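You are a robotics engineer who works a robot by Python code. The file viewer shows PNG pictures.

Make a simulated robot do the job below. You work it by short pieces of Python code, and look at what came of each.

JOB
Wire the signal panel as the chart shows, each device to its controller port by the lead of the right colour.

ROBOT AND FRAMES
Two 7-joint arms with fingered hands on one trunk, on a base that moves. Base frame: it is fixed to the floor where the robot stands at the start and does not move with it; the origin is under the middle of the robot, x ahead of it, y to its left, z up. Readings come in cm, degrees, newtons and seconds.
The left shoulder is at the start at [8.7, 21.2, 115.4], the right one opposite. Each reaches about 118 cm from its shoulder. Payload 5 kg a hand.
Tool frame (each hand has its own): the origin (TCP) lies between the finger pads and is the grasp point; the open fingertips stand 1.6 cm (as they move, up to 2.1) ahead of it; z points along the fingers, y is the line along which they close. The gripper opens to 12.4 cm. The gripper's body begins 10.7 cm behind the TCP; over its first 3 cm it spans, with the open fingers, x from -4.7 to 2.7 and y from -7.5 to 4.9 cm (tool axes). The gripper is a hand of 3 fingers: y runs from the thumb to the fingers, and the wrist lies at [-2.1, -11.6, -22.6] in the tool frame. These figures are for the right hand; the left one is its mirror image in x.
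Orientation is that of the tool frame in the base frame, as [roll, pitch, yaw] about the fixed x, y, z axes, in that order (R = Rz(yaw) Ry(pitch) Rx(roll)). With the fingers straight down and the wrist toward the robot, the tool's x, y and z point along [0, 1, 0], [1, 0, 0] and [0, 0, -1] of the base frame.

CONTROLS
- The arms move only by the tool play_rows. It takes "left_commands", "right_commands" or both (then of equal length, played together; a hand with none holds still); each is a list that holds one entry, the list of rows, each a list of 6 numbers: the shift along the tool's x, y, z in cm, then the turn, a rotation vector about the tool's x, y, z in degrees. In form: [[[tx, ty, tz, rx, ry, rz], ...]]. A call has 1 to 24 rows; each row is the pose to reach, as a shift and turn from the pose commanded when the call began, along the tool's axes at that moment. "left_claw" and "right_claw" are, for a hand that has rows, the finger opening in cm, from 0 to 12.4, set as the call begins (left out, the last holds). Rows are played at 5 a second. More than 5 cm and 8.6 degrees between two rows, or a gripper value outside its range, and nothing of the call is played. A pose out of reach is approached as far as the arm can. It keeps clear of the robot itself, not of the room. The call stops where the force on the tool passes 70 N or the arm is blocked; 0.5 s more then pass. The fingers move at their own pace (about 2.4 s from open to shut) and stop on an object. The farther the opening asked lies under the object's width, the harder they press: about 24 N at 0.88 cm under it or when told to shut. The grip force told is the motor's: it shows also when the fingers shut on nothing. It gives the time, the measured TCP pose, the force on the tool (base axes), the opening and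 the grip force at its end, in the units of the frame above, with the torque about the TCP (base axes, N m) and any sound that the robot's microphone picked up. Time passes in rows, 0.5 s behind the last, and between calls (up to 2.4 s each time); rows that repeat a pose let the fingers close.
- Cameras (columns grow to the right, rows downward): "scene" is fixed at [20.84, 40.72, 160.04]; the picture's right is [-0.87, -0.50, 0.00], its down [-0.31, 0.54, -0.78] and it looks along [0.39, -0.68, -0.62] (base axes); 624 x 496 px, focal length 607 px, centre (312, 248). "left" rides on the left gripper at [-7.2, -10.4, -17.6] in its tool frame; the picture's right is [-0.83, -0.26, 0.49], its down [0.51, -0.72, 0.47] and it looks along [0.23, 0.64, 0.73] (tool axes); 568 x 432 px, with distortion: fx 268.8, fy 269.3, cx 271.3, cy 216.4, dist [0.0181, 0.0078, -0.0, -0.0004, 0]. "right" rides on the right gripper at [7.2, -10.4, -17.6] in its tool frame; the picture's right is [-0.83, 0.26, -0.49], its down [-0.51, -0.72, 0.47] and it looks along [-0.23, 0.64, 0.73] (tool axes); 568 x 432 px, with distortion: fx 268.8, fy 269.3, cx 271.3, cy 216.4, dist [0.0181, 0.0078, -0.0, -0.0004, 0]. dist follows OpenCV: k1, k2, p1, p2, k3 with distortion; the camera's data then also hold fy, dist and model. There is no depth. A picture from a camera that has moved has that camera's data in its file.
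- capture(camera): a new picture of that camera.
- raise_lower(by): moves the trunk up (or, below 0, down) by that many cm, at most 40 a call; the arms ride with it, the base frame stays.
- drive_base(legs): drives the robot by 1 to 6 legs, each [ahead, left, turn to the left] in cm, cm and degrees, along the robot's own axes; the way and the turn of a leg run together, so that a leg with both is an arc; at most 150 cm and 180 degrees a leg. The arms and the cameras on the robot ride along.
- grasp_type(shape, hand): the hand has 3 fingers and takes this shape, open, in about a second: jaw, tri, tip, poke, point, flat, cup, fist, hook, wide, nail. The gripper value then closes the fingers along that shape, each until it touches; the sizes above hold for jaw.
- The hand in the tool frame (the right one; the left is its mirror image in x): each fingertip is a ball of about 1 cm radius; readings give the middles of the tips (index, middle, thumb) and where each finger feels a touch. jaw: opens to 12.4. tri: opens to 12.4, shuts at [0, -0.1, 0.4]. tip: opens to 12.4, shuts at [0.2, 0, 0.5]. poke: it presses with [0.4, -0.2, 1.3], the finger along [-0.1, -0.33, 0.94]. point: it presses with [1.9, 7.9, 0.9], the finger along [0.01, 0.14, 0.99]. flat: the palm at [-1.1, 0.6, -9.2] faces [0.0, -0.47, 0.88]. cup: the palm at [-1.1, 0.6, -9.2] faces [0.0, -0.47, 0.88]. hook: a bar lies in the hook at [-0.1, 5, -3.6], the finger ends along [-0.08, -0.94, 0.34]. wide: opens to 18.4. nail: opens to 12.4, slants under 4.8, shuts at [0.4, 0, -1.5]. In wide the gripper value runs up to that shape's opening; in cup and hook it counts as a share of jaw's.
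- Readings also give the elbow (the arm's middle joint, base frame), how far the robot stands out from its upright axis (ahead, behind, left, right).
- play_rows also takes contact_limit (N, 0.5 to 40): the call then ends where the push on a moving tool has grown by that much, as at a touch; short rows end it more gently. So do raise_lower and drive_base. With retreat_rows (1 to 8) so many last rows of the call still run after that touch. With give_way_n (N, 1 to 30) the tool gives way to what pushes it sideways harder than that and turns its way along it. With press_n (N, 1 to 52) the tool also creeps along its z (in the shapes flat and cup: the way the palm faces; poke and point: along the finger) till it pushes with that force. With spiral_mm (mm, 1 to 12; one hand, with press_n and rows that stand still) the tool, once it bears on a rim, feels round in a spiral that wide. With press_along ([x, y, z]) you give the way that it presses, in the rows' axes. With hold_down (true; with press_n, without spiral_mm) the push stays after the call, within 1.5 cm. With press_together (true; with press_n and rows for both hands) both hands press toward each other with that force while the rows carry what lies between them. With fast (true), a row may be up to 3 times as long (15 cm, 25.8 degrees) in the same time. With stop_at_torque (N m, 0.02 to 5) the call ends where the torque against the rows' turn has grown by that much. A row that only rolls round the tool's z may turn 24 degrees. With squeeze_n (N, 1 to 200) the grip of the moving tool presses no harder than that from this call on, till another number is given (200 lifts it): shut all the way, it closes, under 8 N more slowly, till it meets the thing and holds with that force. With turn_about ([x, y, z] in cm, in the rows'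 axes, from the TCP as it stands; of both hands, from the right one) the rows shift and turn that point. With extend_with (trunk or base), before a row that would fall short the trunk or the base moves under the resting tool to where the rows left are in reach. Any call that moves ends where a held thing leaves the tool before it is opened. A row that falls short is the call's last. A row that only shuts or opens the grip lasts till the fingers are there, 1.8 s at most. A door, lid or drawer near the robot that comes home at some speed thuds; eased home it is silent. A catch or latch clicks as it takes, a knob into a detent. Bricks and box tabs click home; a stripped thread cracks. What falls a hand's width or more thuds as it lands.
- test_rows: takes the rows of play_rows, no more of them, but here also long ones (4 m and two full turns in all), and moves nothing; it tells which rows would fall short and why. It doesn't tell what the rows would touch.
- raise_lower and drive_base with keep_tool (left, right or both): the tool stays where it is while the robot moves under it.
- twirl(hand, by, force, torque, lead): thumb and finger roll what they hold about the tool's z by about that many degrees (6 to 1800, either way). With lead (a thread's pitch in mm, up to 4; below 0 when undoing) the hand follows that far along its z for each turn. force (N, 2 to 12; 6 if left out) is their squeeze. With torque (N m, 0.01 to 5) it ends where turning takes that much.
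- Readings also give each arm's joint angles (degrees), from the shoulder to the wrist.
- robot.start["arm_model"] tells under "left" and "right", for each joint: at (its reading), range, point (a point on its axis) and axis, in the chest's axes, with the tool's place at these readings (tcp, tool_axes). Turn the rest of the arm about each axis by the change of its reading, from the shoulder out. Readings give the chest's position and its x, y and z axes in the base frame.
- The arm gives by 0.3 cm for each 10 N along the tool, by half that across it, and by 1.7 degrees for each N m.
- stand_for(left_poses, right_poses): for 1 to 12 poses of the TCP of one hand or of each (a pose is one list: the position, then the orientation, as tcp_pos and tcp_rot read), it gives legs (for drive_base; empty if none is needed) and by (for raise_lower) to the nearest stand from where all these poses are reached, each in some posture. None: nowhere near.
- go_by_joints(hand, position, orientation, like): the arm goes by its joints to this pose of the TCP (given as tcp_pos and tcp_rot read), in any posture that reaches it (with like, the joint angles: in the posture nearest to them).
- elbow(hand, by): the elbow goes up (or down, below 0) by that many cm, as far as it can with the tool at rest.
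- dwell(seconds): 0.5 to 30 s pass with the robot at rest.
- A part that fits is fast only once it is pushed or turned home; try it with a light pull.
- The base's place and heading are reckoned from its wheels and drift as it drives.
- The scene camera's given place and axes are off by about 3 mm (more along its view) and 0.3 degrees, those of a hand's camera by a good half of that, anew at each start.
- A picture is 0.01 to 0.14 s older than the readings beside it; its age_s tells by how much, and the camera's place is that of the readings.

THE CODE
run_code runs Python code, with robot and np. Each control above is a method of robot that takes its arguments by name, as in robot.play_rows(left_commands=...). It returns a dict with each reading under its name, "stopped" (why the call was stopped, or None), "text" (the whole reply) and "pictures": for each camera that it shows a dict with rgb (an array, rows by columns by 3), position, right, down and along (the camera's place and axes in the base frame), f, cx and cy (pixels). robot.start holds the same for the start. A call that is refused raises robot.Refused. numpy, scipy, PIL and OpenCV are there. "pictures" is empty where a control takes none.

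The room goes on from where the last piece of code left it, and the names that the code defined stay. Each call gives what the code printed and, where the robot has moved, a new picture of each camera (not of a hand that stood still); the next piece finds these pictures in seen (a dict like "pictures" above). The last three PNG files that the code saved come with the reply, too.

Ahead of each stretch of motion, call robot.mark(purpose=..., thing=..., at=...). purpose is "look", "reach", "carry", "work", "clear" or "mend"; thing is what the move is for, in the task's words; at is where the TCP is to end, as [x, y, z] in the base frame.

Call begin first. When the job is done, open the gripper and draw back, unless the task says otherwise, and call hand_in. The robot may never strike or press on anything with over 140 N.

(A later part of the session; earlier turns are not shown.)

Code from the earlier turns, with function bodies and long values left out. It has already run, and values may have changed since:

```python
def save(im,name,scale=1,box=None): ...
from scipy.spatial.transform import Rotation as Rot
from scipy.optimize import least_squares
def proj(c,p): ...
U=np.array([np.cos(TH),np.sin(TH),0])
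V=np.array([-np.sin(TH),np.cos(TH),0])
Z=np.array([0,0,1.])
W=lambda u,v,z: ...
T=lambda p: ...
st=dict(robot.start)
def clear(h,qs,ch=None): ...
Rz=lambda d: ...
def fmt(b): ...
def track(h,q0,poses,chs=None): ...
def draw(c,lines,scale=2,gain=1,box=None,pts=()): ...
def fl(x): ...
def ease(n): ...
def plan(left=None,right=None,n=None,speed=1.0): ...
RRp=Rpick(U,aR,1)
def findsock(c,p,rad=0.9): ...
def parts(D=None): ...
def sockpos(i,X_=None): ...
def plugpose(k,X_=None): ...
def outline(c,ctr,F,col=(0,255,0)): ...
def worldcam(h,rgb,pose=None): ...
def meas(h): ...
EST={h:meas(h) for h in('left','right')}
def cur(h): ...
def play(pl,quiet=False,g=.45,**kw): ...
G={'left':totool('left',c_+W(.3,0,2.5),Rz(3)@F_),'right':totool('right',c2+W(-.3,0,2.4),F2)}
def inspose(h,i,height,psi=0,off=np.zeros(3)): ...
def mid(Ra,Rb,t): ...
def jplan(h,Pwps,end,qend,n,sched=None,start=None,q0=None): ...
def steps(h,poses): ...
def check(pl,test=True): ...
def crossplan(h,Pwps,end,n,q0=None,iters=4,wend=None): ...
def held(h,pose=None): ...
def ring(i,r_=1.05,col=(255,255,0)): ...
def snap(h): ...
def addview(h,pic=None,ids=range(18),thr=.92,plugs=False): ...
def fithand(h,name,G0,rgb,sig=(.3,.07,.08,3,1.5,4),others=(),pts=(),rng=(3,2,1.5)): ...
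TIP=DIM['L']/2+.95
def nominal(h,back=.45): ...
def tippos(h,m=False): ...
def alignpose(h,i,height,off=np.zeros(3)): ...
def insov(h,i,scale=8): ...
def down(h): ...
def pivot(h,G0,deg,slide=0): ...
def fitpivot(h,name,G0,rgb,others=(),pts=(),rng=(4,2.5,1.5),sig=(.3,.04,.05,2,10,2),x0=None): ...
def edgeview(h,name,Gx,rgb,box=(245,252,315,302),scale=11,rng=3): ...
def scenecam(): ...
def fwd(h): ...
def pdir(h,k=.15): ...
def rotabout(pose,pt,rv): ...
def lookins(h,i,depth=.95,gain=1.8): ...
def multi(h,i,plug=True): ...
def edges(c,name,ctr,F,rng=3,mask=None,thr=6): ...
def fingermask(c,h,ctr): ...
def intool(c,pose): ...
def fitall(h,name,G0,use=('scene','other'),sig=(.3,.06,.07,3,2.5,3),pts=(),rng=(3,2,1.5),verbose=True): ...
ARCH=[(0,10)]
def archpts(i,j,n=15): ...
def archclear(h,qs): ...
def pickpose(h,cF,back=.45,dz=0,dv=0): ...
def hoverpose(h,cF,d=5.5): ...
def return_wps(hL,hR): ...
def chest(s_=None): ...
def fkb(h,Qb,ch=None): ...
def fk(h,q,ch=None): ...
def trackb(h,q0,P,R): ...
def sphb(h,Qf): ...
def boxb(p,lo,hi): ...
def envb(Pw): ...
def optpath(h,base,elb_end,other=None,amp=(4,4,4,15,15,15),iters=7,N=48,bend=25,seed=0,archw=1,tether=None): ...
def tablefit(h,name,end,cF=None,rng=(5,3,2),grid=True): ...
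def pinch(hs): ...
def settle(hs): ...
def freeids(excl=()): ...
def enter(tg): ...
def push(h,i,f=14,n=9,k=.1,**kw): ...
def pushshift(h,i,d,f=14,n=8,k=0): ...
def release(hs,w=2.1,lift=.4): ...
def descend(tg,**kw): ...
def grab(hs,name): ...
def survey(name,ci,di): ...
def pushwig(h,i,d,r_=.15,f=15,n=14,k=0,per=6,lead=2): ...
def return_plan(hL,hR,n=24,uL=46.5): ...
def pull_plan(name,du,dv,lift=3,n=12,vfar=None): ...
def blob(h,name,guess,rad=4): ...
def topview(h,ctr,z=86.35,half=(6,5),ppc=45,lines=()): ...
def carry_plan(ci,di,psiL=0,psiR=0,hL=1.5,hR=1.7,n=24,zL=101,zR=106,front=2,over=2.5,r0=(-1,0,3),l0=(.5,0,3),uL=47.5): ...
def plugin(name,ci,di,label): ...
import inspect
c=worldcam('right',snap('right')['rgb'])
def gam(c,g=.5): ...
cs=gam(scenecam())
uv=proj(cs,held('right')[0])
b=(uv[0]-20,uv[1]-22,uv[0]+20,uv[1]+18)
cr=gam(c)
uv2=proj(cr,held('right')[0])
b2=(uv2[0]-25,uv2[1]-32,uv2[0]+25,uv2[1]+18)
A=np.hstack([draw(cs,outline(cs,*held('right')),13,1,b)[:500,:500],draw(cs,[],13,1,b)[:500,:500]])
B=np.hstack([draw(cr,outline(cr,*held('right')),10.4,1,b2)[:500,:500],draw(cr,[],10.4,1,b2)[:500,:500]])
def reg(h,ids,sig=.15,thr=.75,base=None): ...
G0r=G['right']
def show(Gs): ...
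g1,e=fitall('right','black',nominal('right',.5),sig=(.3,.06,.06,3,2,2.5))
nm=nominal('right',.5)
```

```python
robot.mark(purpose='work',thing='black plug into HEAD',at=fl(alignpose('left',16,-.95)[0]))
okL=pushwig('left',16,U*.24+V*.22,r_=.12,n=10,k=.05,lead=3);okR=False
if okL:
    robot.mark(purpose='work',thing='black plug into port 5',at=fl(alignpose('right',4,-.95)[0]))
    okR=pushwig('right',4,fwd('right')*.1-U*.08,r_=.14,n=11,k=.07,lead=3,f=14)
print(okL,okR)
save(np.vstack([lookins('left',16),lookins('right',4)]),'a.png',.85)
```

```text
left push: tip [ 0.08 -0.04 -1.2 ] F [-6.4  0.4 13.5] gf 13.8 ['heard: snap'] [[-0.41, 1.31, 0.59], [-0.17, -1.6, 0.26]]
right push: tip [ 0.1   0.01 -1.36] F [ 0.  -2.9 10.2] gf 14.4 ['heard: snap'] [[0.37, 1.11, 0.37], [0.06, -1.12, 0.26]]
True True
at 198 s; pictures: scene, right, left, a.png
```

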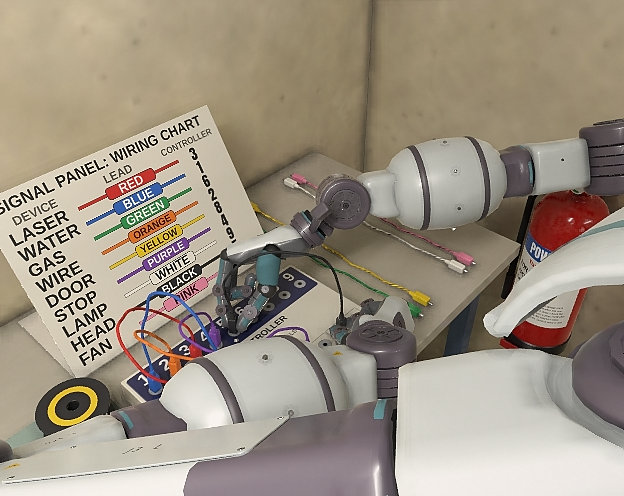

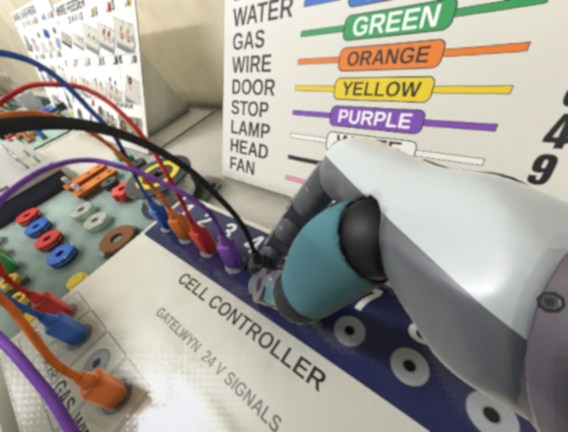

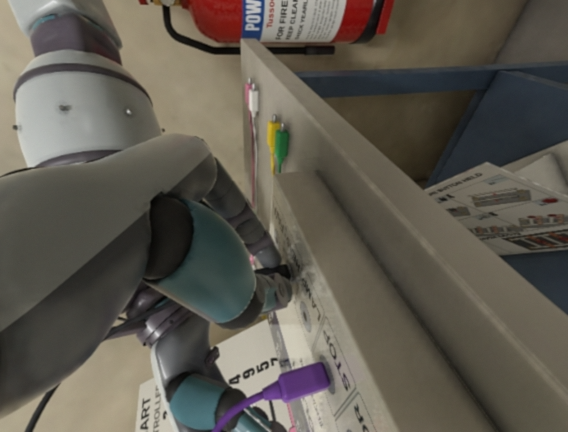

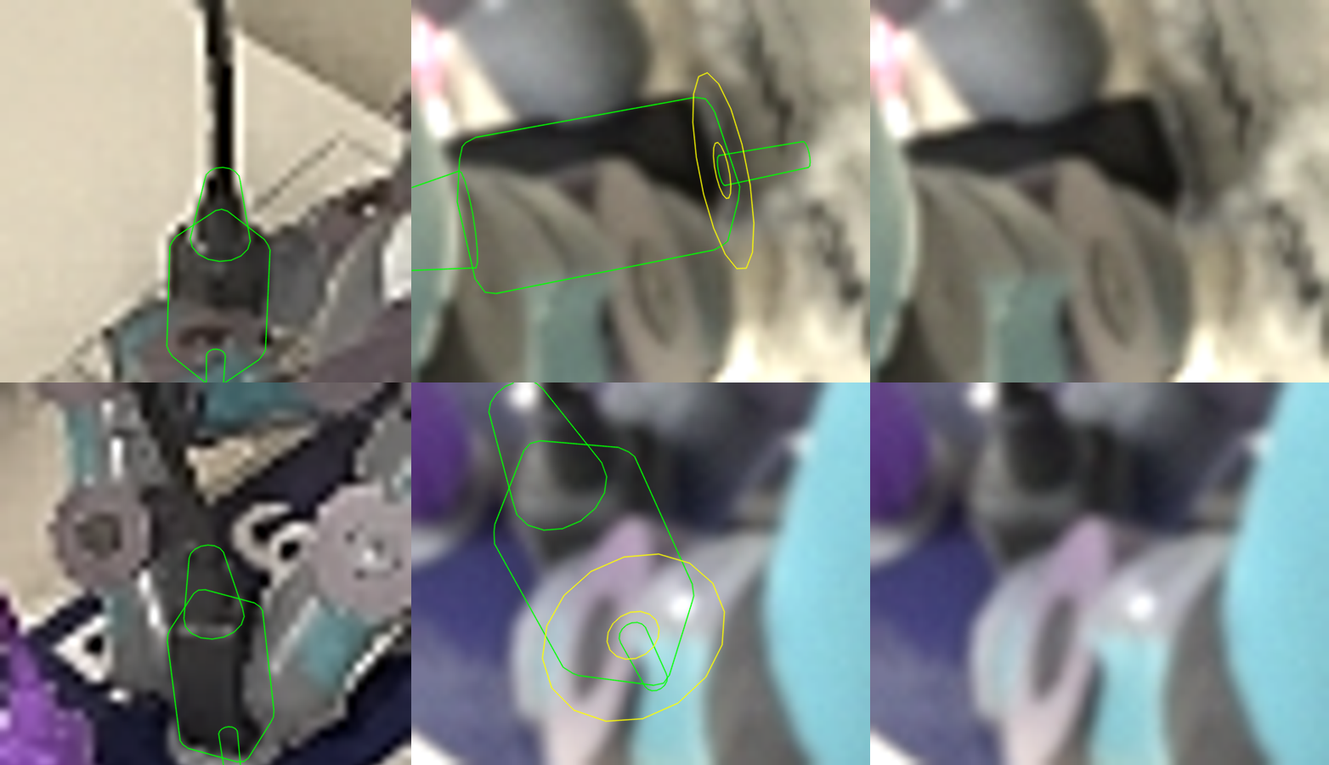

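```python
ARCH.append((4,16))
robot.mark(purpose='clear',thing='black lead',at=fl(cur('left')[0]+Z*.7))
release(['left','right'],lift=.7)
print(RRp, T(RRp[:,2]))
pl=return_plan(hoverpose('left',plugpose(('green','n'))),(W(83,-33,95),RRp),n=18)
print([T(p).round(0).tolist() for p,R in pl['left']]);print([T(p).round(0).tolist() for p,R in pl['right']])
```

```text
released [(2.16, array([ 0.2,  0. , -0.7]), array([0.26, 0.05, 0.17])), (2.1, array([-0.7, -0.5, -0.7]), array([-0.06, -0.01,  0.14]))] []
[[-0.69  0.21  0.69]
 [ 0.15  0.98 -0.15]
 [-0.71 -0.   -0.71]] [ 0.71 -0.   -0.71]
left cost 41 arch 0.2 hard 15.4 elbow z [118.0, 125.0, 143.0, 143.0, 130.0] q6 [-56.0, -47.0, -20.0, -25.0, -41.0] bump [ -2.   3.   2.  -2.  -1. -22.]
right cost 9 arch 1.1 hard 4.9 elbow z [113.0, 119.0, 122.0, 122.0, 118.0] q6 [-33.0, -42.0, -43.0, -39.0, -38.0] bump [-1.  1. -0. -5. -0. -2.]
left 18 (np.float64(2.8), np.float64(8.6)) err 0.0 margin [48, 44, 16, 4, 24, 57, 137] q [95, 21, -112, 87, 140, -44, -35] {'table': (4.6, 'hand', 17), 'panel': (0.9, 'hand', 0)}
right 18 (np.float64(3.7), np.float64(7.6)) err 0.0 margin [91, 58, 70, 44, 61, 71, 70] q [70, 46, -67, 82, 103, -38, -102] {'table': (5.5, 'hand', 0), 'panel': (1.8, 'hand', 0), 'ext': (5.7, 'up', 0)}
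arms (11.4, 'hand', 'hand', 0)
   ['every row is in reach']
[[51.0, -8.0, 92.0], [49.0, -8.0, 93.0], [48.0, -8.0, 94.0], [47.0, -10.0, 95.0], [46.0, -11.0, 97.0], [45.0, -12.0, 98.0], [45.0, -13.0, 99.0], [45.0, -14.0, 99.0], [45.0, -15.0, 99.0], [45.0, -16.0, 99.0], [46.0, -17.0, 99.0], [46.0, -18.0, 98.0], [47.0, -19.0, 98.0], [47.0, -20.0, 98.0], [49.0, -21.0, 97.0], [51.0, -22.0, 95.0], [52.0, -23.0, 93.0], [53.0, -23.0, 92.0]]
[[66.0, 1.0, 93.0], [67.0, -1.0, 96.0], [68.0, -4.0, 98.0], [69.0, -7.0, 99.0], [69.0, -9.0, 101.0], [70.0, -12.0, 101.0], [70.0, -14.0, 102.0], [71.0, -16.0, 101.0], [72.0, -18.0, 101.0], [73.0, -20.0, 100.0], [74.0, -22.0, 100.0], [75.0, -24.0, 100.0], [76.0, -26.0, 100.0], [77.0, -28.0, 100.0], [78.0, -30.0, 99.0], [80.0, -31.0, 98.0], [82.0, -32.0, 96.0], [83.0, -33.0, 95.0]]
at 200 s; pictures: scene, right, left
```

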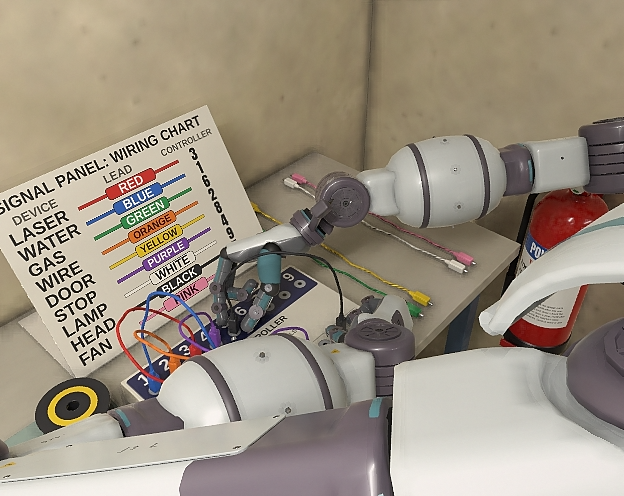

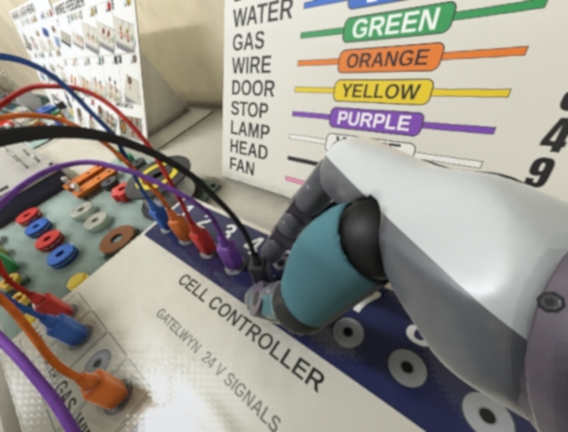

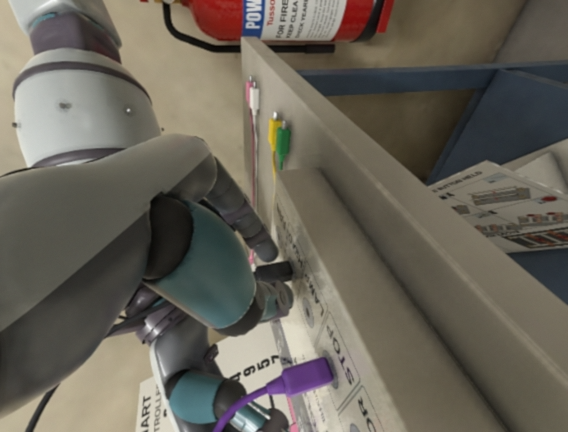

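```python
hl=hoverpose('left',plugpose(('green','n')))
pl=return_plan(hl,(W(83,-33,95),RRp),n=20)
assert steps('left',pl['left'])[1]<8.5
robot.mark(purpose='reach',thing='green lead',at=fl(hl[0]))
play(pl,g=.8,left_claw=1.7,right_claw=1.7)
nP,i1=tablefit('left','green','n',cF=blob('left','green',plugpose(('green','n')),rad=2),rng=(5,4,3,2))
yP,i2=tablefit('left','yellow','n',rng=(5,4,3,2))
save(np.hstack([i1,i2]),'a.png')
```

```text
left cost 43 arch 0.1 hard 15.4 elbow z [118.0, 124.0, 139.0, 145.0, 136.0] q6 [-56.0, -49.0, -26.0, -24.0, -33.0] bump [  1.   1.   4.  -2.  -1. -19.]
right cost 9 arch 0.9 hard 4.9 elbow z [113.0, 118.0, 122.0, 122.0, 121.0] q6 [-33.0, -40.0, -42.0, -39.0, -38.0] bump [-0.  1. -0. -5. -2. -3.]
left 20 (np.float64(2.4), np.float64(6.8)) err 0.01 margin [47, 44, 17, 4, 24, 57, 137] q [95, 21, -112, 87, 140, -44, -35] {'table': (4.6, 'hand', 19), 'panel': (0.9, 'hand', 0)}
right 20 (np.float64(3.4), np.float64(7.0)) err 0.0 margin [91, 58, 70, 44, 61, 73, 70] q [70, 46, -67, 82, 103, -37, -102] {'table': (5.4, 'hand', 0), 'panel': (1.7, 'hand', 0), 'ext': (5.7, 'up', 0)}
arms (8.0, 'hand', 'cam', 12)
   ['every row is in reach']
stop: None t 204.0
  l tcp [ 52.82 -22.77  92.05] d [-0.15  0.2  -0.03] [-0.2  0.  -0.1] F [0.2 0.2 0.4] w 1.56 gf 0.0 q [93, 22, -109, 87, 137, -45, -33] elb [ 55.  28. 127.]
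  r tcp [ 82.94 -32.99  94.88] d [-0.06  0.01 -0.12] [0.  0.2 0. ] F [ 0.3 -0.1 -0.1] w 1.81 gf 0.1 q [69, 46, -66, 81, 103, -38, -102] elb [ 27. -58. 117.]
left green moved [0.23 0.09 2.85] n 47 rms 0.39 at [ 49.01 -23.05  86.75]
left yellow moved [-0.02 -0.15 -1.58] n 51 rms 0.3 at [ 49.43 -26.44  86.75]
at 204 s; pictures: scene, right, left, a.png
```

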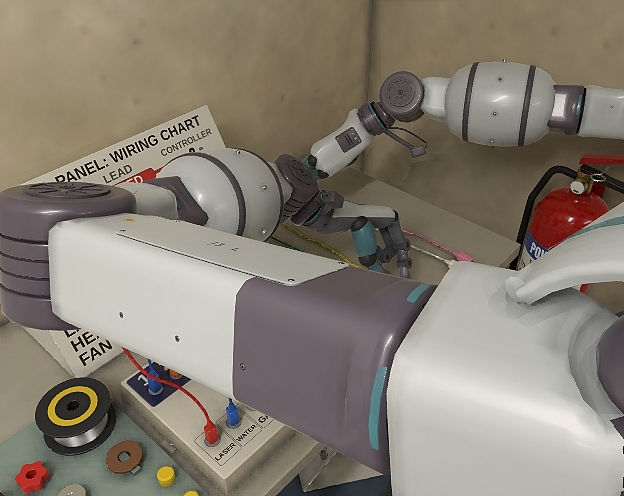

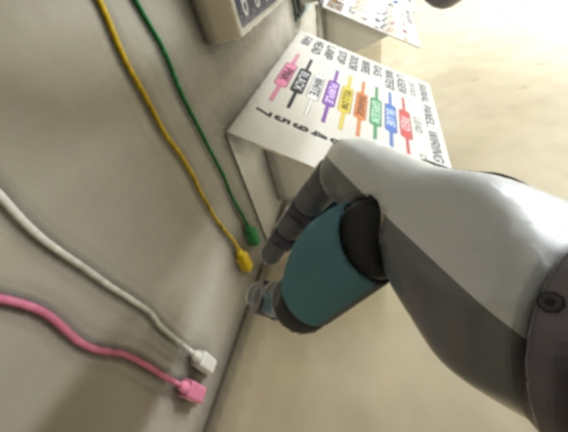

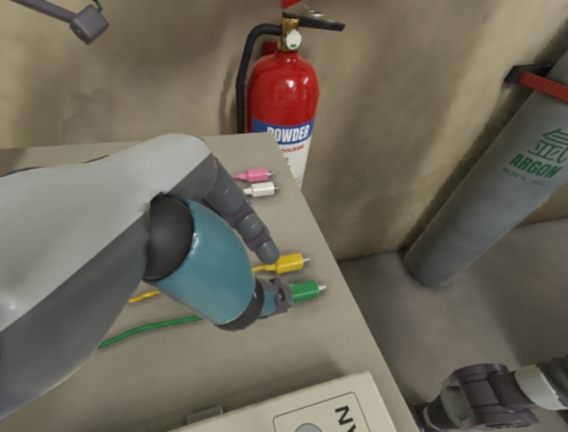

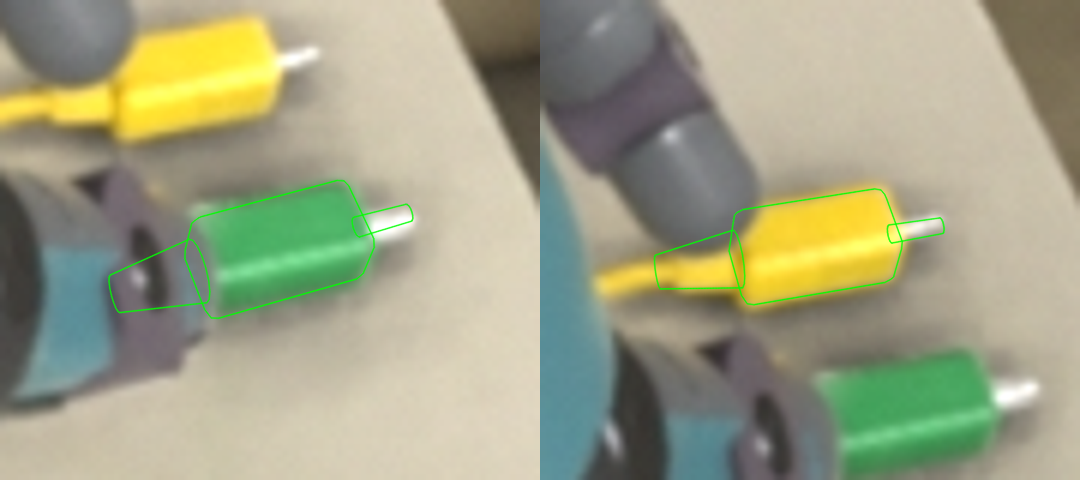

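```python
nP=(nP[0],Rz(-1)@nP[1])
robot.mark(purpose='reach',thing='green lead, near plug',at=fl(pickpose('left',nP)[0]))
r=descend({'left':(nP,.05)},contact_limit=8)
if not r['stopped']: grab(['left'],'green')
```

```text
stop: None t 206.9
  l tcp [ 49.86 -23.    87.74] d [0.11 0.05 0.12] [-0.1 -0.1  0. ] F [-0.1  0.2  1.5] w 1.63 gf 0.1 q [91, 22, -112, 89, 134, -39, -32] elb [ 55.  28. 125.]
   ['left_touch: [-, -, [0.74, -2.23, 1.61]]']
stop: None t 208.0
  l tcp [ 49.81 -22.95  87.66] d [0.03 0.09 0.  ] [0. 0. 0.] F [-1.   0.7  5.8] w 1.94 gf 0.0 q [91, 22, -112, 89, 134, -39, -32] elb [ 55.  28. 125.]
   ['left_mean force: [-0.37, 0.62, 3.76]', 'left_touch: [-, -, [0.67, -2.15, 1.47]]', 'right_mean force: [-0.06, -0.11, -0.18]']
stop: None t 209.9
  l tcp [ 49.79 -22.98  87.64] d [-0.02 -0.02 -0.02] [-0.2 -0.   0.1] F [-0.3 -0.3  4.1] w 1.18 gf 13.9 q [91, 22, -111, 89, 134, -39, -32] elb [ 55.  28. 125.]
   ['left_mean force: [0.16, 0.3, 2.58]', 'left_touch: [[-0.26, 0.71, 0.36], -, [0.02, -0.98, 0.65]]', 'right_mean force: [0.16, -0.06, -0.17]']
[[[-0.31, 1.29, 0.46], [-0.11, -1.5, 0.31]]]
left fit [ 0.01  0.    0.01  0.19  0.07 -3.05] n [40] rms 0.44
at 210 s; pictures: scene, left, a.png
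```

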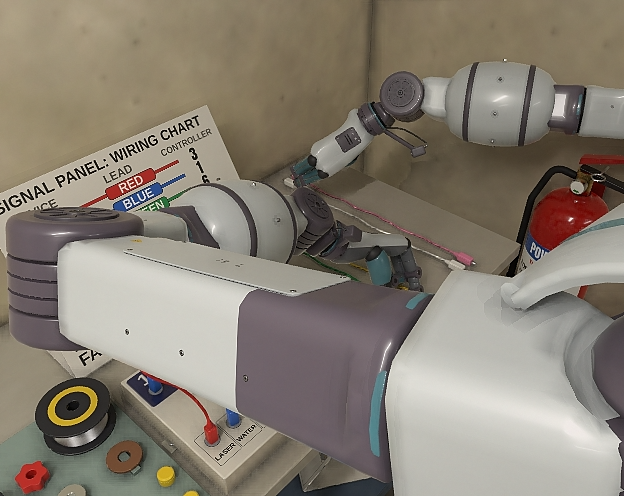

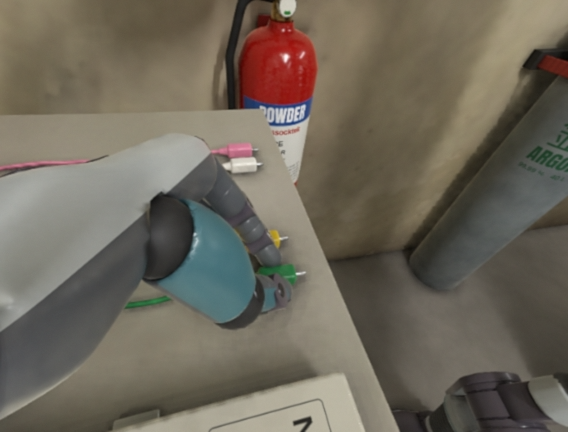

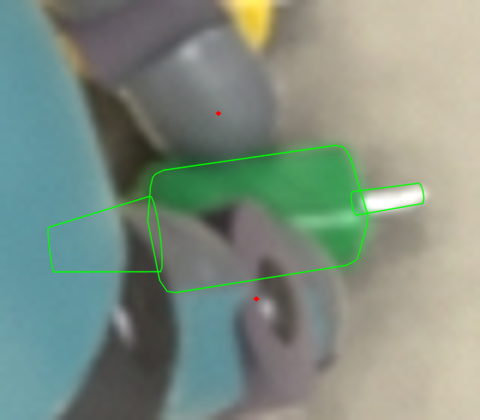

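```python
save(topview('right',W(80,-24,86.35),half=(15,8),ppc=30),'a.png')
for du in (13,15,17):
    print(du)
    pl,cF=pull_plan('green',du,0)
    e=pickpose('right',cF);print(T(e[0]))
    qs,er=track('right',st['right_joint angles'],pl['right']+[e]);print(fmt(clear('right',qs[-1:])))
```

```text
13
left 12 (np.float64(1.4), np.float64(0.3)) err 0.0 margin [72, 44, 27, 36, 30, 77, 141] q [98, 21, -120, 108, 127, -24, -18] {'table': (0.6, 'hand', 0), 'panel': (2.9, 'hand', 0)}
right 12 (np.float64(1.4), np.float64(0.1)) err 0.0 margin [101, 69, 73, 45, 62, 77, 71] q [67, 48, -74, 99, 80, -28, -77] {'table': (4.4, 'hand', 11), 'panel': (4.1, 'hand', 11), 'ext': (5.0, 'up', 11)}
arms (11.1, 'hand', 'cam', 11)
   ['every row is in reach']
[ 78.71 -22.05  87.68]
{'side': (10.7, 'fore', 0), 'table': (0.2, 'hand', 0), 'panel': (4.5, 'hand', 0), 'chart': (2.5, 'hand', 0), 'ext': (4.0, 'fore', 0)}
15
left 12 (np.float64(1.6), np.float64(0.3)) err 0.0 margin [71, 42, 25, 34, 30, 77, 141] q [99, 19, -122, 110, 126, -21, -15] {'table': (0.7, 'hand', 0), 'panel': (2.9, 'hand', 0)}
right 12 (np.float64(1.5), np.float64(0.1)) err 0.0 margin [101, 69, 73, 42, 62, 77, 71] q [66, 50, -74, 102, 78, -28, -74] {'table': (4.4, 'hand', 11), 'panel': (4.0, 'hand', 11), 'ext': (5.1, 'up', 11)}
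arms (11.1, 'hand', 'cam', 11)
   ['every row is in reach']
[ 76.71 -22.05  87.68]
{'side': (9.6, 'fore', 0), 'table': (0.2, 'hand', 0), 'panel': (3.0, 'hand', 0), 'chart': (3.4, 'hand', 0), 'ext': (3.8, 'fore', 0)}
17
left 12 (np.float64(1.7), np.float64(0.3)) err 0.0 margin [69, 41, 22, 32, 30, 77, 141] q [101, 18, -125, 112, 124, -17, -13] {'table': (0.8, 'hand', 0), 'panel': (3.0, 'hand', 0)}
right 12 (np.float64(1.6), np.float64(0.1)) err 0.0 margin [101, 69, 73, 39, 62, 77, 71] q [65, 52, -74, 105, 75, -27, -71] {'table': (4.4, 'hand', 11), 'panel': (4.0, 'hand', 11), 'ext': (5.4, 'up', 11)}
arms (11.1, 'hand', 'cam', 11)
   ['every row is in reach']
[ 74.71 -22.05  87.68]
{'side': (8.6, 'up', 0), 'table': (0.2, 'hand', 0), 'panel': (1.9, 'hand', 0), 'chart': (4.5, 'hand', 0), 'ext': (3.7, 'up', 0)}
at 210 s; pictures: scene, a.png
```

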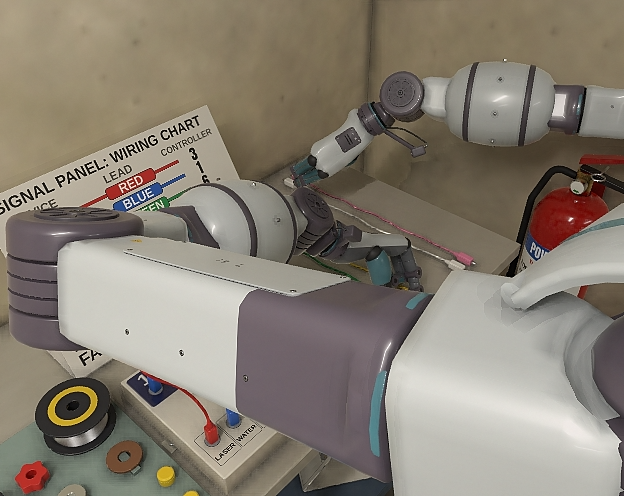

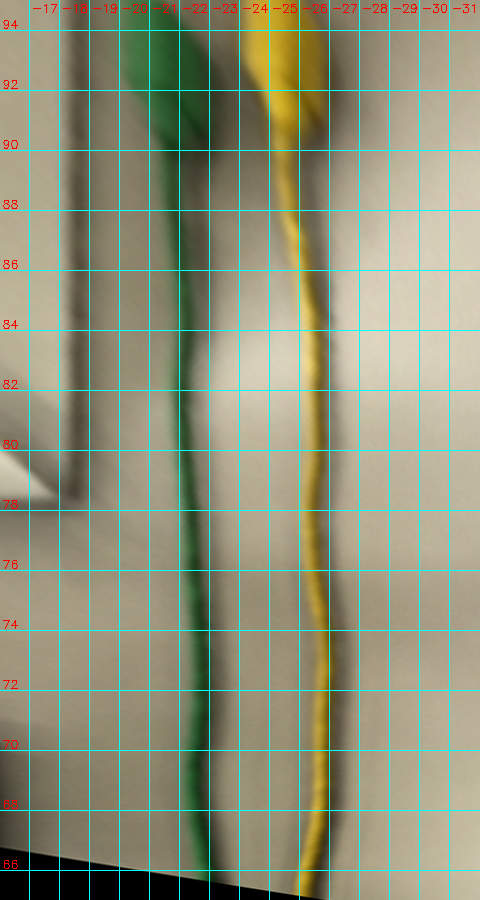

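```python
pl,cF=pull_plan('green',15.5,0)
robot.mark(purpose='carry',thing='green lead, drawn out from beside the chart',at=fl(pl['left'][-1][0]))
play(pl,g=.8,contact_limit=4)
cF=blob('right','green',cF,rad=3);fP,i2=tablefit('right','green','f',cF=cF,rng=(5,4,3,2))
save(i2,'a.png');save(topview('right',fP[0]),'b.png')
```

```text
left 12 (np.float64(1.6), np.float64(0.3)) err 0.0 margin [70, 42, 24, 33, 30, 77, 141] q [100, 19, -123, 111, 125, -20, -15] {'table': (0.7, 'hand', 0), 'panel': (2.9, 'hand', 0)}
right 12 (np.float64(1.5), np.float64(0.1)) err 0.0 margin [101, 69, 73, 41, 62, 77, 71] q [66, 51, -74, 103, 77, -28, -73] {'table': (4.4, 'hand', 11), 'panel': (4.0, 'hand', 11), 'ext': (5.2, 'up', 11)}
arms (11.1, 'hand', 'cam', 11)
   ['every row is in reach']
stop: None t 217.7
  l tcp [ 34.32 -22.84  90.67] d [0.03 0.13 0.03] [0.2 0.1 0.1] F [ 0.3 -1.  -0.4] w 1.23 gf 6.7 q [100, 19, -123, 111, 125, -20, -14] elb [ 56.  26. 131.]
  r tcp [ 72.06 -22.1   91.95] d [0.09 0.   0.03] [0.1 0.1 0.1] F [ 0.4 -0.2  0. ] w 1.81 gf 0.1 q [67, 51, -74, 103, 78, -27, -74] elb [ 23. -60. 117.]
   ['left_touch: [[-0.18, 0.76, 0.38], -, [-0.19, -0.7, 0.39]]']
right green moved [0.07 0.01 0.02] n 55 rms 0.51 at [ 76.19 -22.8   86.75]
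at 218 s; pictures: scene, right, left, a.png, b.png
```

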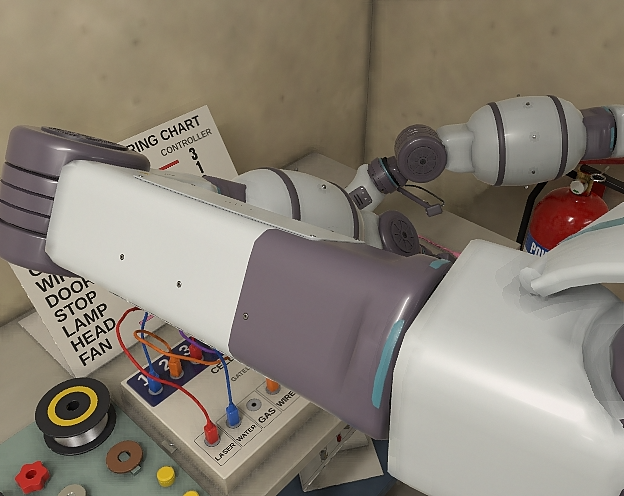

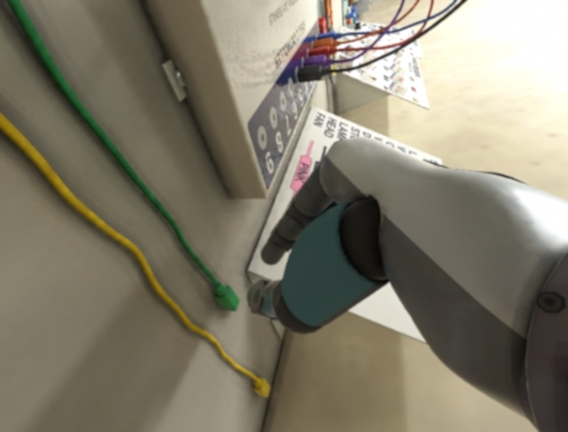

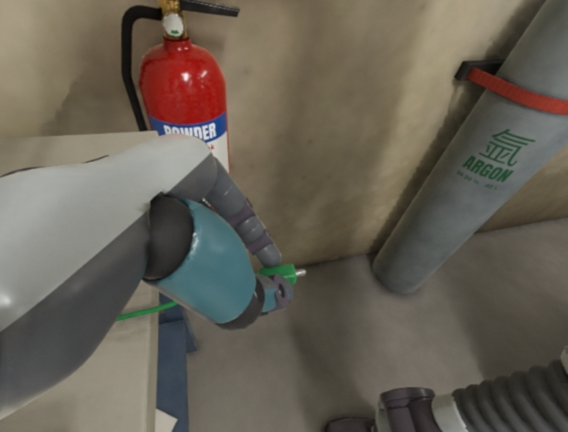

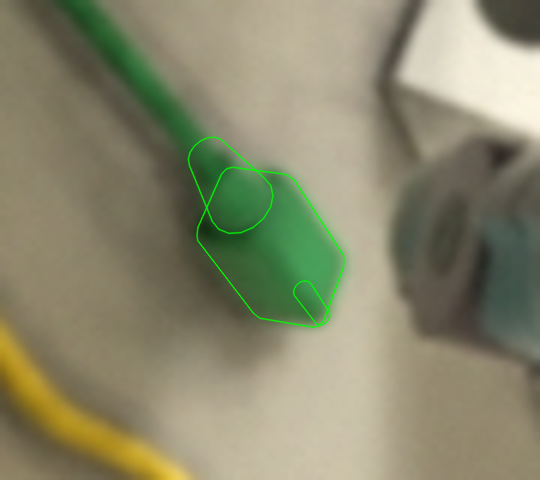

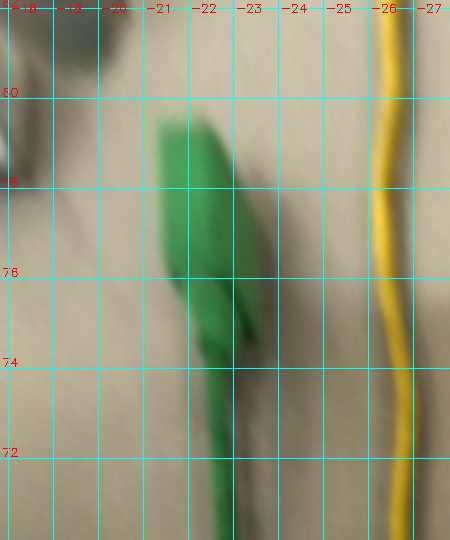

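```python
robot.mark(purpose='reach',thing='green lead, far plug',at=fl(pickpose('right',fP)[0]))
r=descend({'right':(fP,0)},contact_limit=8)
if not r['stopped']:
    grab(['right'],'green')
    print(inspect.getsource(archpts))
```

```text
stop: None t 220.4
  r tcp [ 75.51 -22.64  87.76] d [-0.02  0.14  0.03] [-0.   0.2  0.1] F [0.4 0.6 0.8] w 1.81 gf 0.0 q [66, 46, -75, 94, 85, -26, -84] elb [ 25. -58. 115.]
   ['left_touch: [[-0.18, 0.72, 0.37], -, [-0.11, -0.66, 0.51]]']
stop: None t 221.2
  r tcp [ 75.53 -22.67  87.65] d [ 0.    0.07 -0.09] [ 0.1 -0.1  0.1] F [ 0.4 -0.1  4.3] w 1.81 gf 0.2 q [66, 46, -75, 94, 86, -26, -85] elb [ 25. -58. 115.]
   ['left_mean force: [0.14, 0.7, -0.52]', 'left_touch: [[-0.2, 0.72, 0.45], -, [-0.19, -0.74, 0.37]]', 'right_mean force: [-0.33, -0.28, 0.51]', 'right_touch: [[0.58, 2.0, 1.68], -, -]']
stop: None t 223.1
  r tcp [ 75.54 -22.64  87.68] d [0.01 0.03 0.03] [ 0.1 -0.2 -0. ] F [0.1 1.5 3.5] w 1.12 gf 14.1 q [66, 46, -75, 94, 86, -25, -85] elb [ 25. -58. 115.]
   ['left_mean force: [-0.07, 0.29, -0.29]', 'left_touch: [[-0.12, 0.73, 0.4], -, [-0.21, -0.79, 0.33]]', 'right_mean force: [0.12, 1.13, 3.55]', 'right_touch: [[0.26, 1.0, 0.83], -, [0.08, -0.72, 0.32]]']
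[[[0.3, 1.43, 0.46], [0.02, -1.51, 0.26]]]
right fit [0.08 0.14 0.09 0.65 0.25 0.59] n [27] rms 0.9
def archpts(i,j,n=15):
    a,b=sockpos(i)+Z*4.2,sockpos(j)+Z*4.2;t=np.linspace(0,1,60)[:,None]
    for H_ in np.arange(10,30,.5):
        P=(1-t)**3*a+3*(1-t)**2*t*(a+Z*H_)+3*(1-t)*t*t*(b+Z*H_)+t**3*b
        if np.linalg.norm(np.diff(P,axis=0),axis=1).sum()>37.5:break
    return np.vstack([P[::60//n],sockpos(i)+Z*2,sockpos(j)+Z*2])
at 223 s; pictures: scene, right, a.png
```

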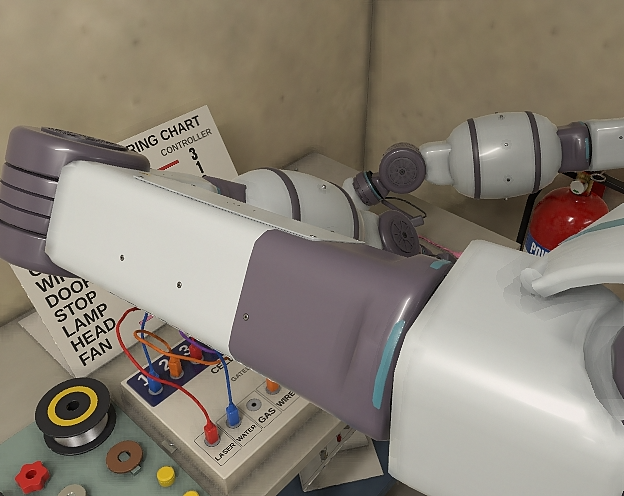

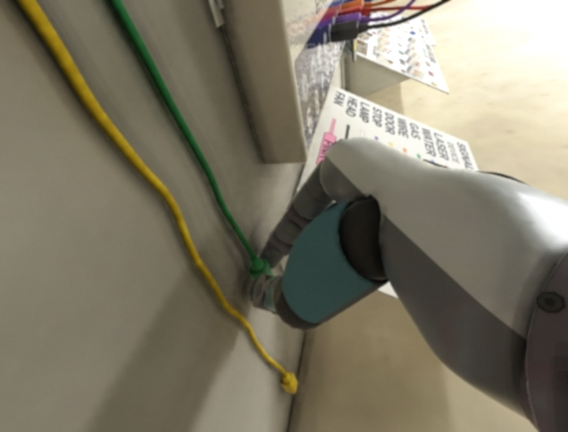

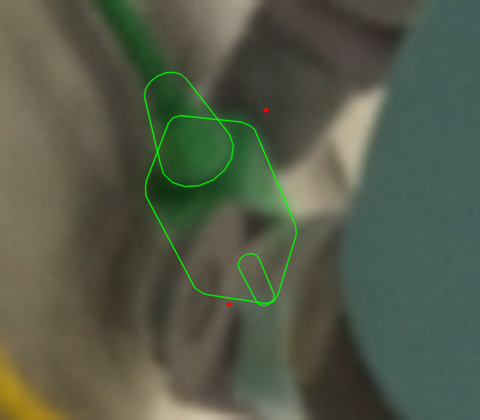

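```python
c=scenecam();L=[]
for a in ARCH:
    P=archpts(*a)[:-2];L+=[(P[k],P[k+1],(0,255,0)) for k in range(len(P)-1)]
save(draw(c,L,4,1,(90,270,330,470)),'a.png')
pl=carry_plan(5,11,psiL=0,psiR=0,zL=102,zR=108,front=3.5,over=3,n=24,l0=(2,0,2.5),r0=(-1.5,-.3,3))
print('R',[T(p).round(0).tolist() for p,R in pl['right'][::2]]);print('L',[T(p).round(0).tolist() for p,R in pl['left'][::2]])
```

```text
left cost 102 arch 0.3 hard 26.2 elbow z [131.0, 136.0, 137.0, 132.0, 131.0, 126.0] q6 [-21.0, -26.0, -32.0, -37.0, -20.0, -30.0] bump [  0.   2.  -5.  -6.   0. -38.]
right cost 23 arch 3.5 hard 3.7 elbow z [115.0, 120.0, 120.0, 122.0, 126.0, 121.0] q6 [-26.0, -33.0, -42.0, -45.0, -34.0, -33.0] bump [ 2. -2. -2.  6.  5. 18.]
gap [40, 36, 32, 31, 30, 29, 28, 27, 26, 24, 22, 19]
L [[47.0, -6.0, 97.0], [49.0, -2.0, 95.0], [50.0, 1.0, 95.0], [50.0, 5.0, 95.0], [49.0, 8.0, 96.0], [50.0, 10.0, 96.0], [52.0, 11.0, 95.0]]
left 24 (np.float64(2.7), np.float64(9.0)) err 0.82 margin [62, 43, 25, 0, 37, 78, 85] q [48, 75, -81, 141, -22, -36, 17] {'panel': (3.4, 'hand', 15)}
right 24 (np.float64(3.3), np.float64(7.7)) err 0.01 margin [82, 64, 57, 32, 51, 70, 84] q [69, 41, -82, 110, 39, -33, 88] {'table': (1.3, 'hand', 0), 'panel': (2.9, 'hand', 0), 'chart': (5.3, 'hand', 0), 'ext': (4.2, 'fore', 0)}
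arms (10.4, 'hand', 'cam', 3)
   ['every row is in reach']
R [[75.0, -23.0, 89.0], [74.0, -23.0, 95.0], [73.0, -21.0, 101.0], [73.0, -20.0, 103.0], [73.0, -18.0, 105.0], [73.0, -16.0, 106.0], [73.0, -14.0, 106.0], [72.0, -12.0, 106.0], [70.0, -9.0, 105.0], [68.0, -6.0, 103.0], [67.0, -4.0, 101.0], [66.0, -2.0, 96.0]]
L [[35.0, -23.0, 92.0], [38.0, -22.0, 95.0], [41.0, -19.0, 98.0], [43.0, -15.0, 100.0], [44.0, -11.0, 100.0], [46.0, -8.0, 98.0], [48.0, -4.0, 96.0], [50.0, -1.0, 95.0], [50.0, 3.0, 95.0], [50.0, 7.0, 96.0], [49.0, 9.0, 97.0], [52.0, 10.0, 95.0]]
at 223 s; pictures: scene, a.png
```

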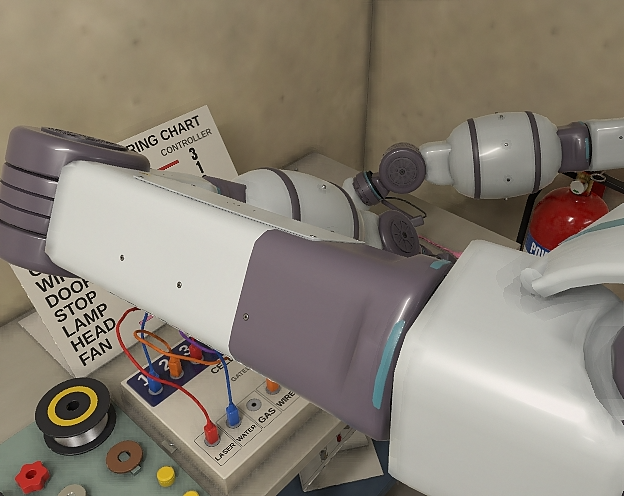

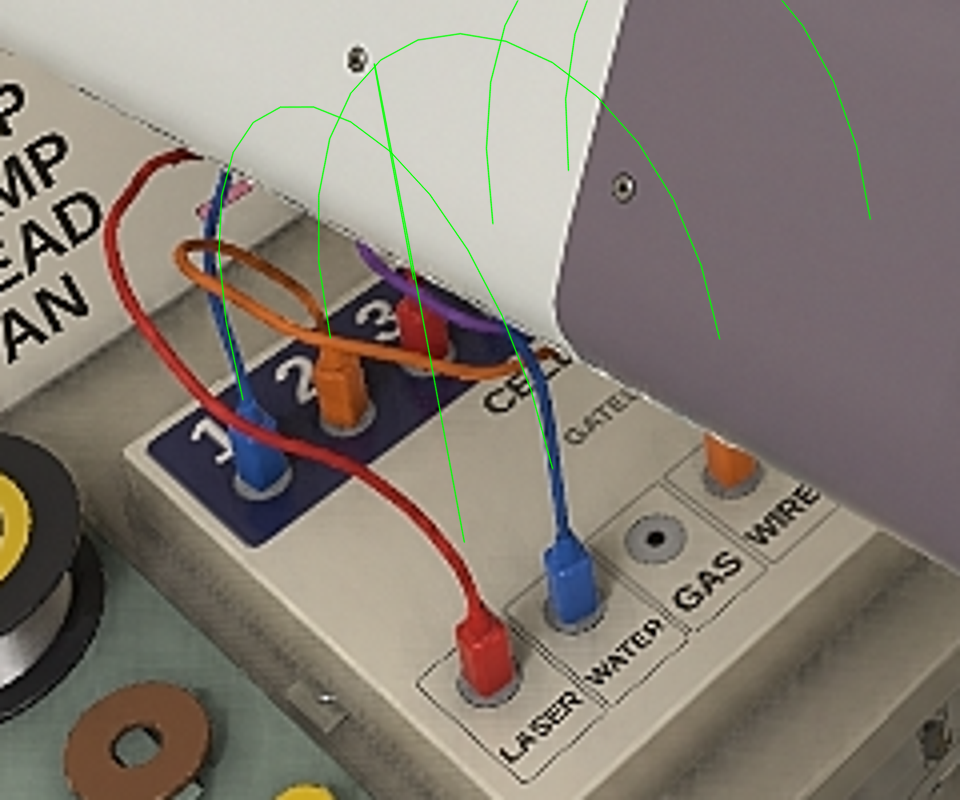

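```python
def raydir(c,uv):
    from scipy.optimize import least_squares as ls
    f=ls(lambda x:proj(c,c['position']+30*(c['along']+x[0]*c['right']+x[1]*c['down']))-np.array(uv,float),[0,0]);d=c['along']+f.x[0]*c['right']+f.x[1]*c['down'];return d/np.linalg.norm(d)
cN=scenecam()
save(draw(cr,[],4,1,(0,100,270,432)),'b.png')
def epi(cA,pts,cB,z=(90,115)):
    L=[];Pt=[]
    for uv in pts:
        d=raydir(cA,uv);o=cA['position'];f=lambda z_:o+d*(z_-o[2])/d[2]
        L.append((f(z[0]),f(z[1]),(0,255,0)))
        Pt+=[(f(z_),(255,0,0) if z_%10==0 else (0,0,255)) for z_ in np.arange(z[0],z[1]+1,2)]
        print(uv,[T(f(z_)).round(1).tolist() for z_ in (96,98,100,102,104)])
    return L,Pt
L,Pt=epi(cN,[(90+545/4,270+352/4),(90+490/4,270+373/4),(90+400/4,270+355/4),(90+300/4,270+330/4),(90+180/4,270+258/4)],cr,z=(90,106))
save(draw(cr,L,4,1,(0,100,270,432),Pt),'b.png')
```

```text
(226.25, 358.0) [[58.1, 10.5, 96.0], [56.7, 11.6, 98.0], [55.3, 12.6, 100.0], [53.8, 13.6, 102.0], [52.4, 14.7, 104.0]]
(212.5, 363.25) [[58.8, 12.4, 96.0], [57.4, 13.4, 98.0], [55.9, 14.4, 100.0], [54.5, 15.4, 102.0], [53.0, 16.3, 104.0]]
(190.0, 358.75) [[61.8, 13.9, 96.0], [60.2, 14.9, 98.0], [58.7, 15.8, 100.0], [57.1, 16.7, 102.0], [55.6, 17.7, 104.0]]
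(165.0, 352.5) [[65.3, 15.5, 96.0], [63.6, 16.4, 98.0], [62.0, 17.3, 100.0], [60.3, 18.2, 102.0], [58.7, 19.1, 104.0]]
(135.0, 334.5) [[71.3, 16.3, 96.0], [69.4, 17.2, 98.0], [67.6, 18.0, 100.0], [65.7, 18.9, 102.0], [63.9, 19.8, 104.0]]
at 223 s; pictures: b.png
```

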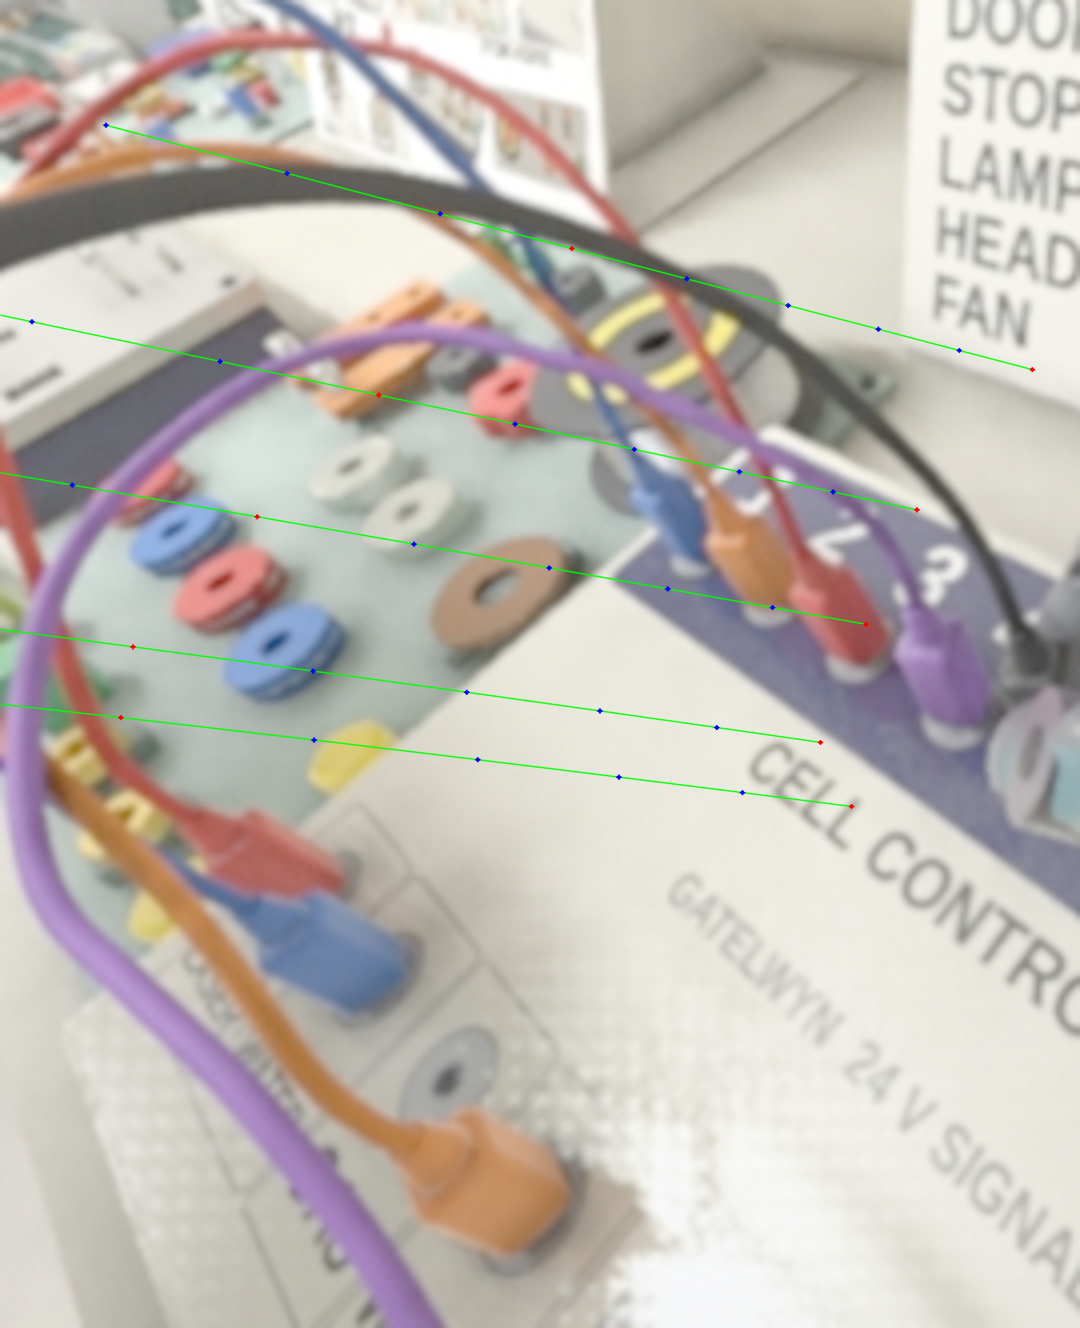

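```python
def carry2(ci,di,Lw,Rw,psiL=0,psiR=0,hL=1.5,hR=1.7,n=26,ampL=(.7,1,1,10,10,12),ampR=(2,2,2,15,15,15),elbR=113,slack=9):
    eL=inspose('left',di,hL,psiL);eR=inspose('right',ci,hR,psiR)
    (pl_,Rl),(pr_,Rr_)=cur('left'),cur('right')
    L=[(W(u,v,z),Rz(y)@mid(Rl,eL[1],f)) for u,v,z,f,y in Lw]+[eL];R_=[(W(u,v,z),Rz(y)@mid(Rr_,eR[1],f)) for u,v,z,f,y in Rw]+[eR]
    base=plan(left=L,right=R_,n=n)
    pL_,QL=optpath('left',base['left'],120,bend=15,amp=ampL)
    PLp=np.array([p for p,R in pL_]);lim=np.maximum(np.linalg.norm(pl_-pr_)-.2-slack*np.minimum(1,ease(n)*3),33)
    pR_,QR=optpath('right',base['right'],elbR,other=QL,tether=(PLp,lim),amp=ampR)
    pl={'left':pL_,'right':pR_};print('gap',[round(np.linalg.norm(a[0]-b[0])) for a,b in zip(pL_,pR_)][::2])
    for h in pl:print(h,[T(p).round(0).astype(int).tolist() for p,R in pl[h][1::2]])
    print('q4',QL[1::2,3].round(0));check(pl);return pl
print(T(inspose('left',11,1.5)[0]),T(inspose('right',5,1.7)[0]))
pl=carry2(5,11,[(36.5,-22.5,93.5,0,0),(43,-17,100,.15,0),(47.5,-6,103,.45,-10),(48.5,5,101.5,.68,-14),(49.5,10,97.8,.87,-7)],
 [(74,-23,90.7,0,0),(72,-22,100,.15,0),(70,-14,107,.55,0),(66.8,-3.5,101,.95,0)],n=24)
```

```text
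[52.4  10.53 94.6 ] [65.58 -1.84 94.68]
left cost 39 arch 2.0 hard 26.2 elbow z [131.0, 138.0, 141.0, 139.0, 136.0, 129.0] q6 [-21.0, -25.0, -26.0, -23.0, -15.0, -27.0] bump [ 0.  0. -0. -8.  4. -8.]
right cost 22 arch 3.5 hard 3.7 elbow z [115.0, 120.0, 120.0, 122.0, 125.0, 121.0] q6 [-26.0, -33.0, -42.0, -44.0, -33.0, -33.0] bump [ 1.  0. -1. 10.  9. 15.]
gap [40, 35, 31, 28, 27, 26, 26, 26, 26, 25, 22, 19]
left [[36, -23, 93], [40, -21, 97], [43, -17, 100], [45, -14, 101], [47, -10, 102], [48, -6, 103], [48, -1, 102], [49, 4, 101], [49, 8, 100], [49, 10, 98], [51, 10, 96], [52, 11, 95]]
right [[74, -23, 91], [72, -22, 98], [72, -21, 101], [71, -20, 104], [71, -17, 105], [71, -15, 106], [71, -13, 106], [70, -10, 106], [69, -7, 104], [68, -5, 102], [66, -3, 99], [66, -2, 95]]
q4 [111. 113. 116. 120. 123. 127. 132. 136. 140. 143. 143. 141.]
left 24 (np.float64(2.7), np.float64(5.8)) err 0.01 margin [56, 43, 18, 0, 37, 77, 119] q [67, 75, -102, 141, -27, -38, 25] {'panel': (3.4, 'hand', 23)}
right 24 (np.float64(3.3), np.float64(6.9)) err 0.0 margin [84, 64, 59, 32, 51, 71, 85] q [69, 41, -81, 110, 39, -34, 87] {'side': (5.6, 'up', 4), 'table': (1.3, 'hand', 0), 'panel': (3.0, 'hand', 0), 'chart': (5.3, 'hand', 0), 'ext': (4.2, 'up', 0)}
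arms (9.6, 'hand', 'cam', 3)
   ['every row is in reach']
at 223 s; pictures: scene
```

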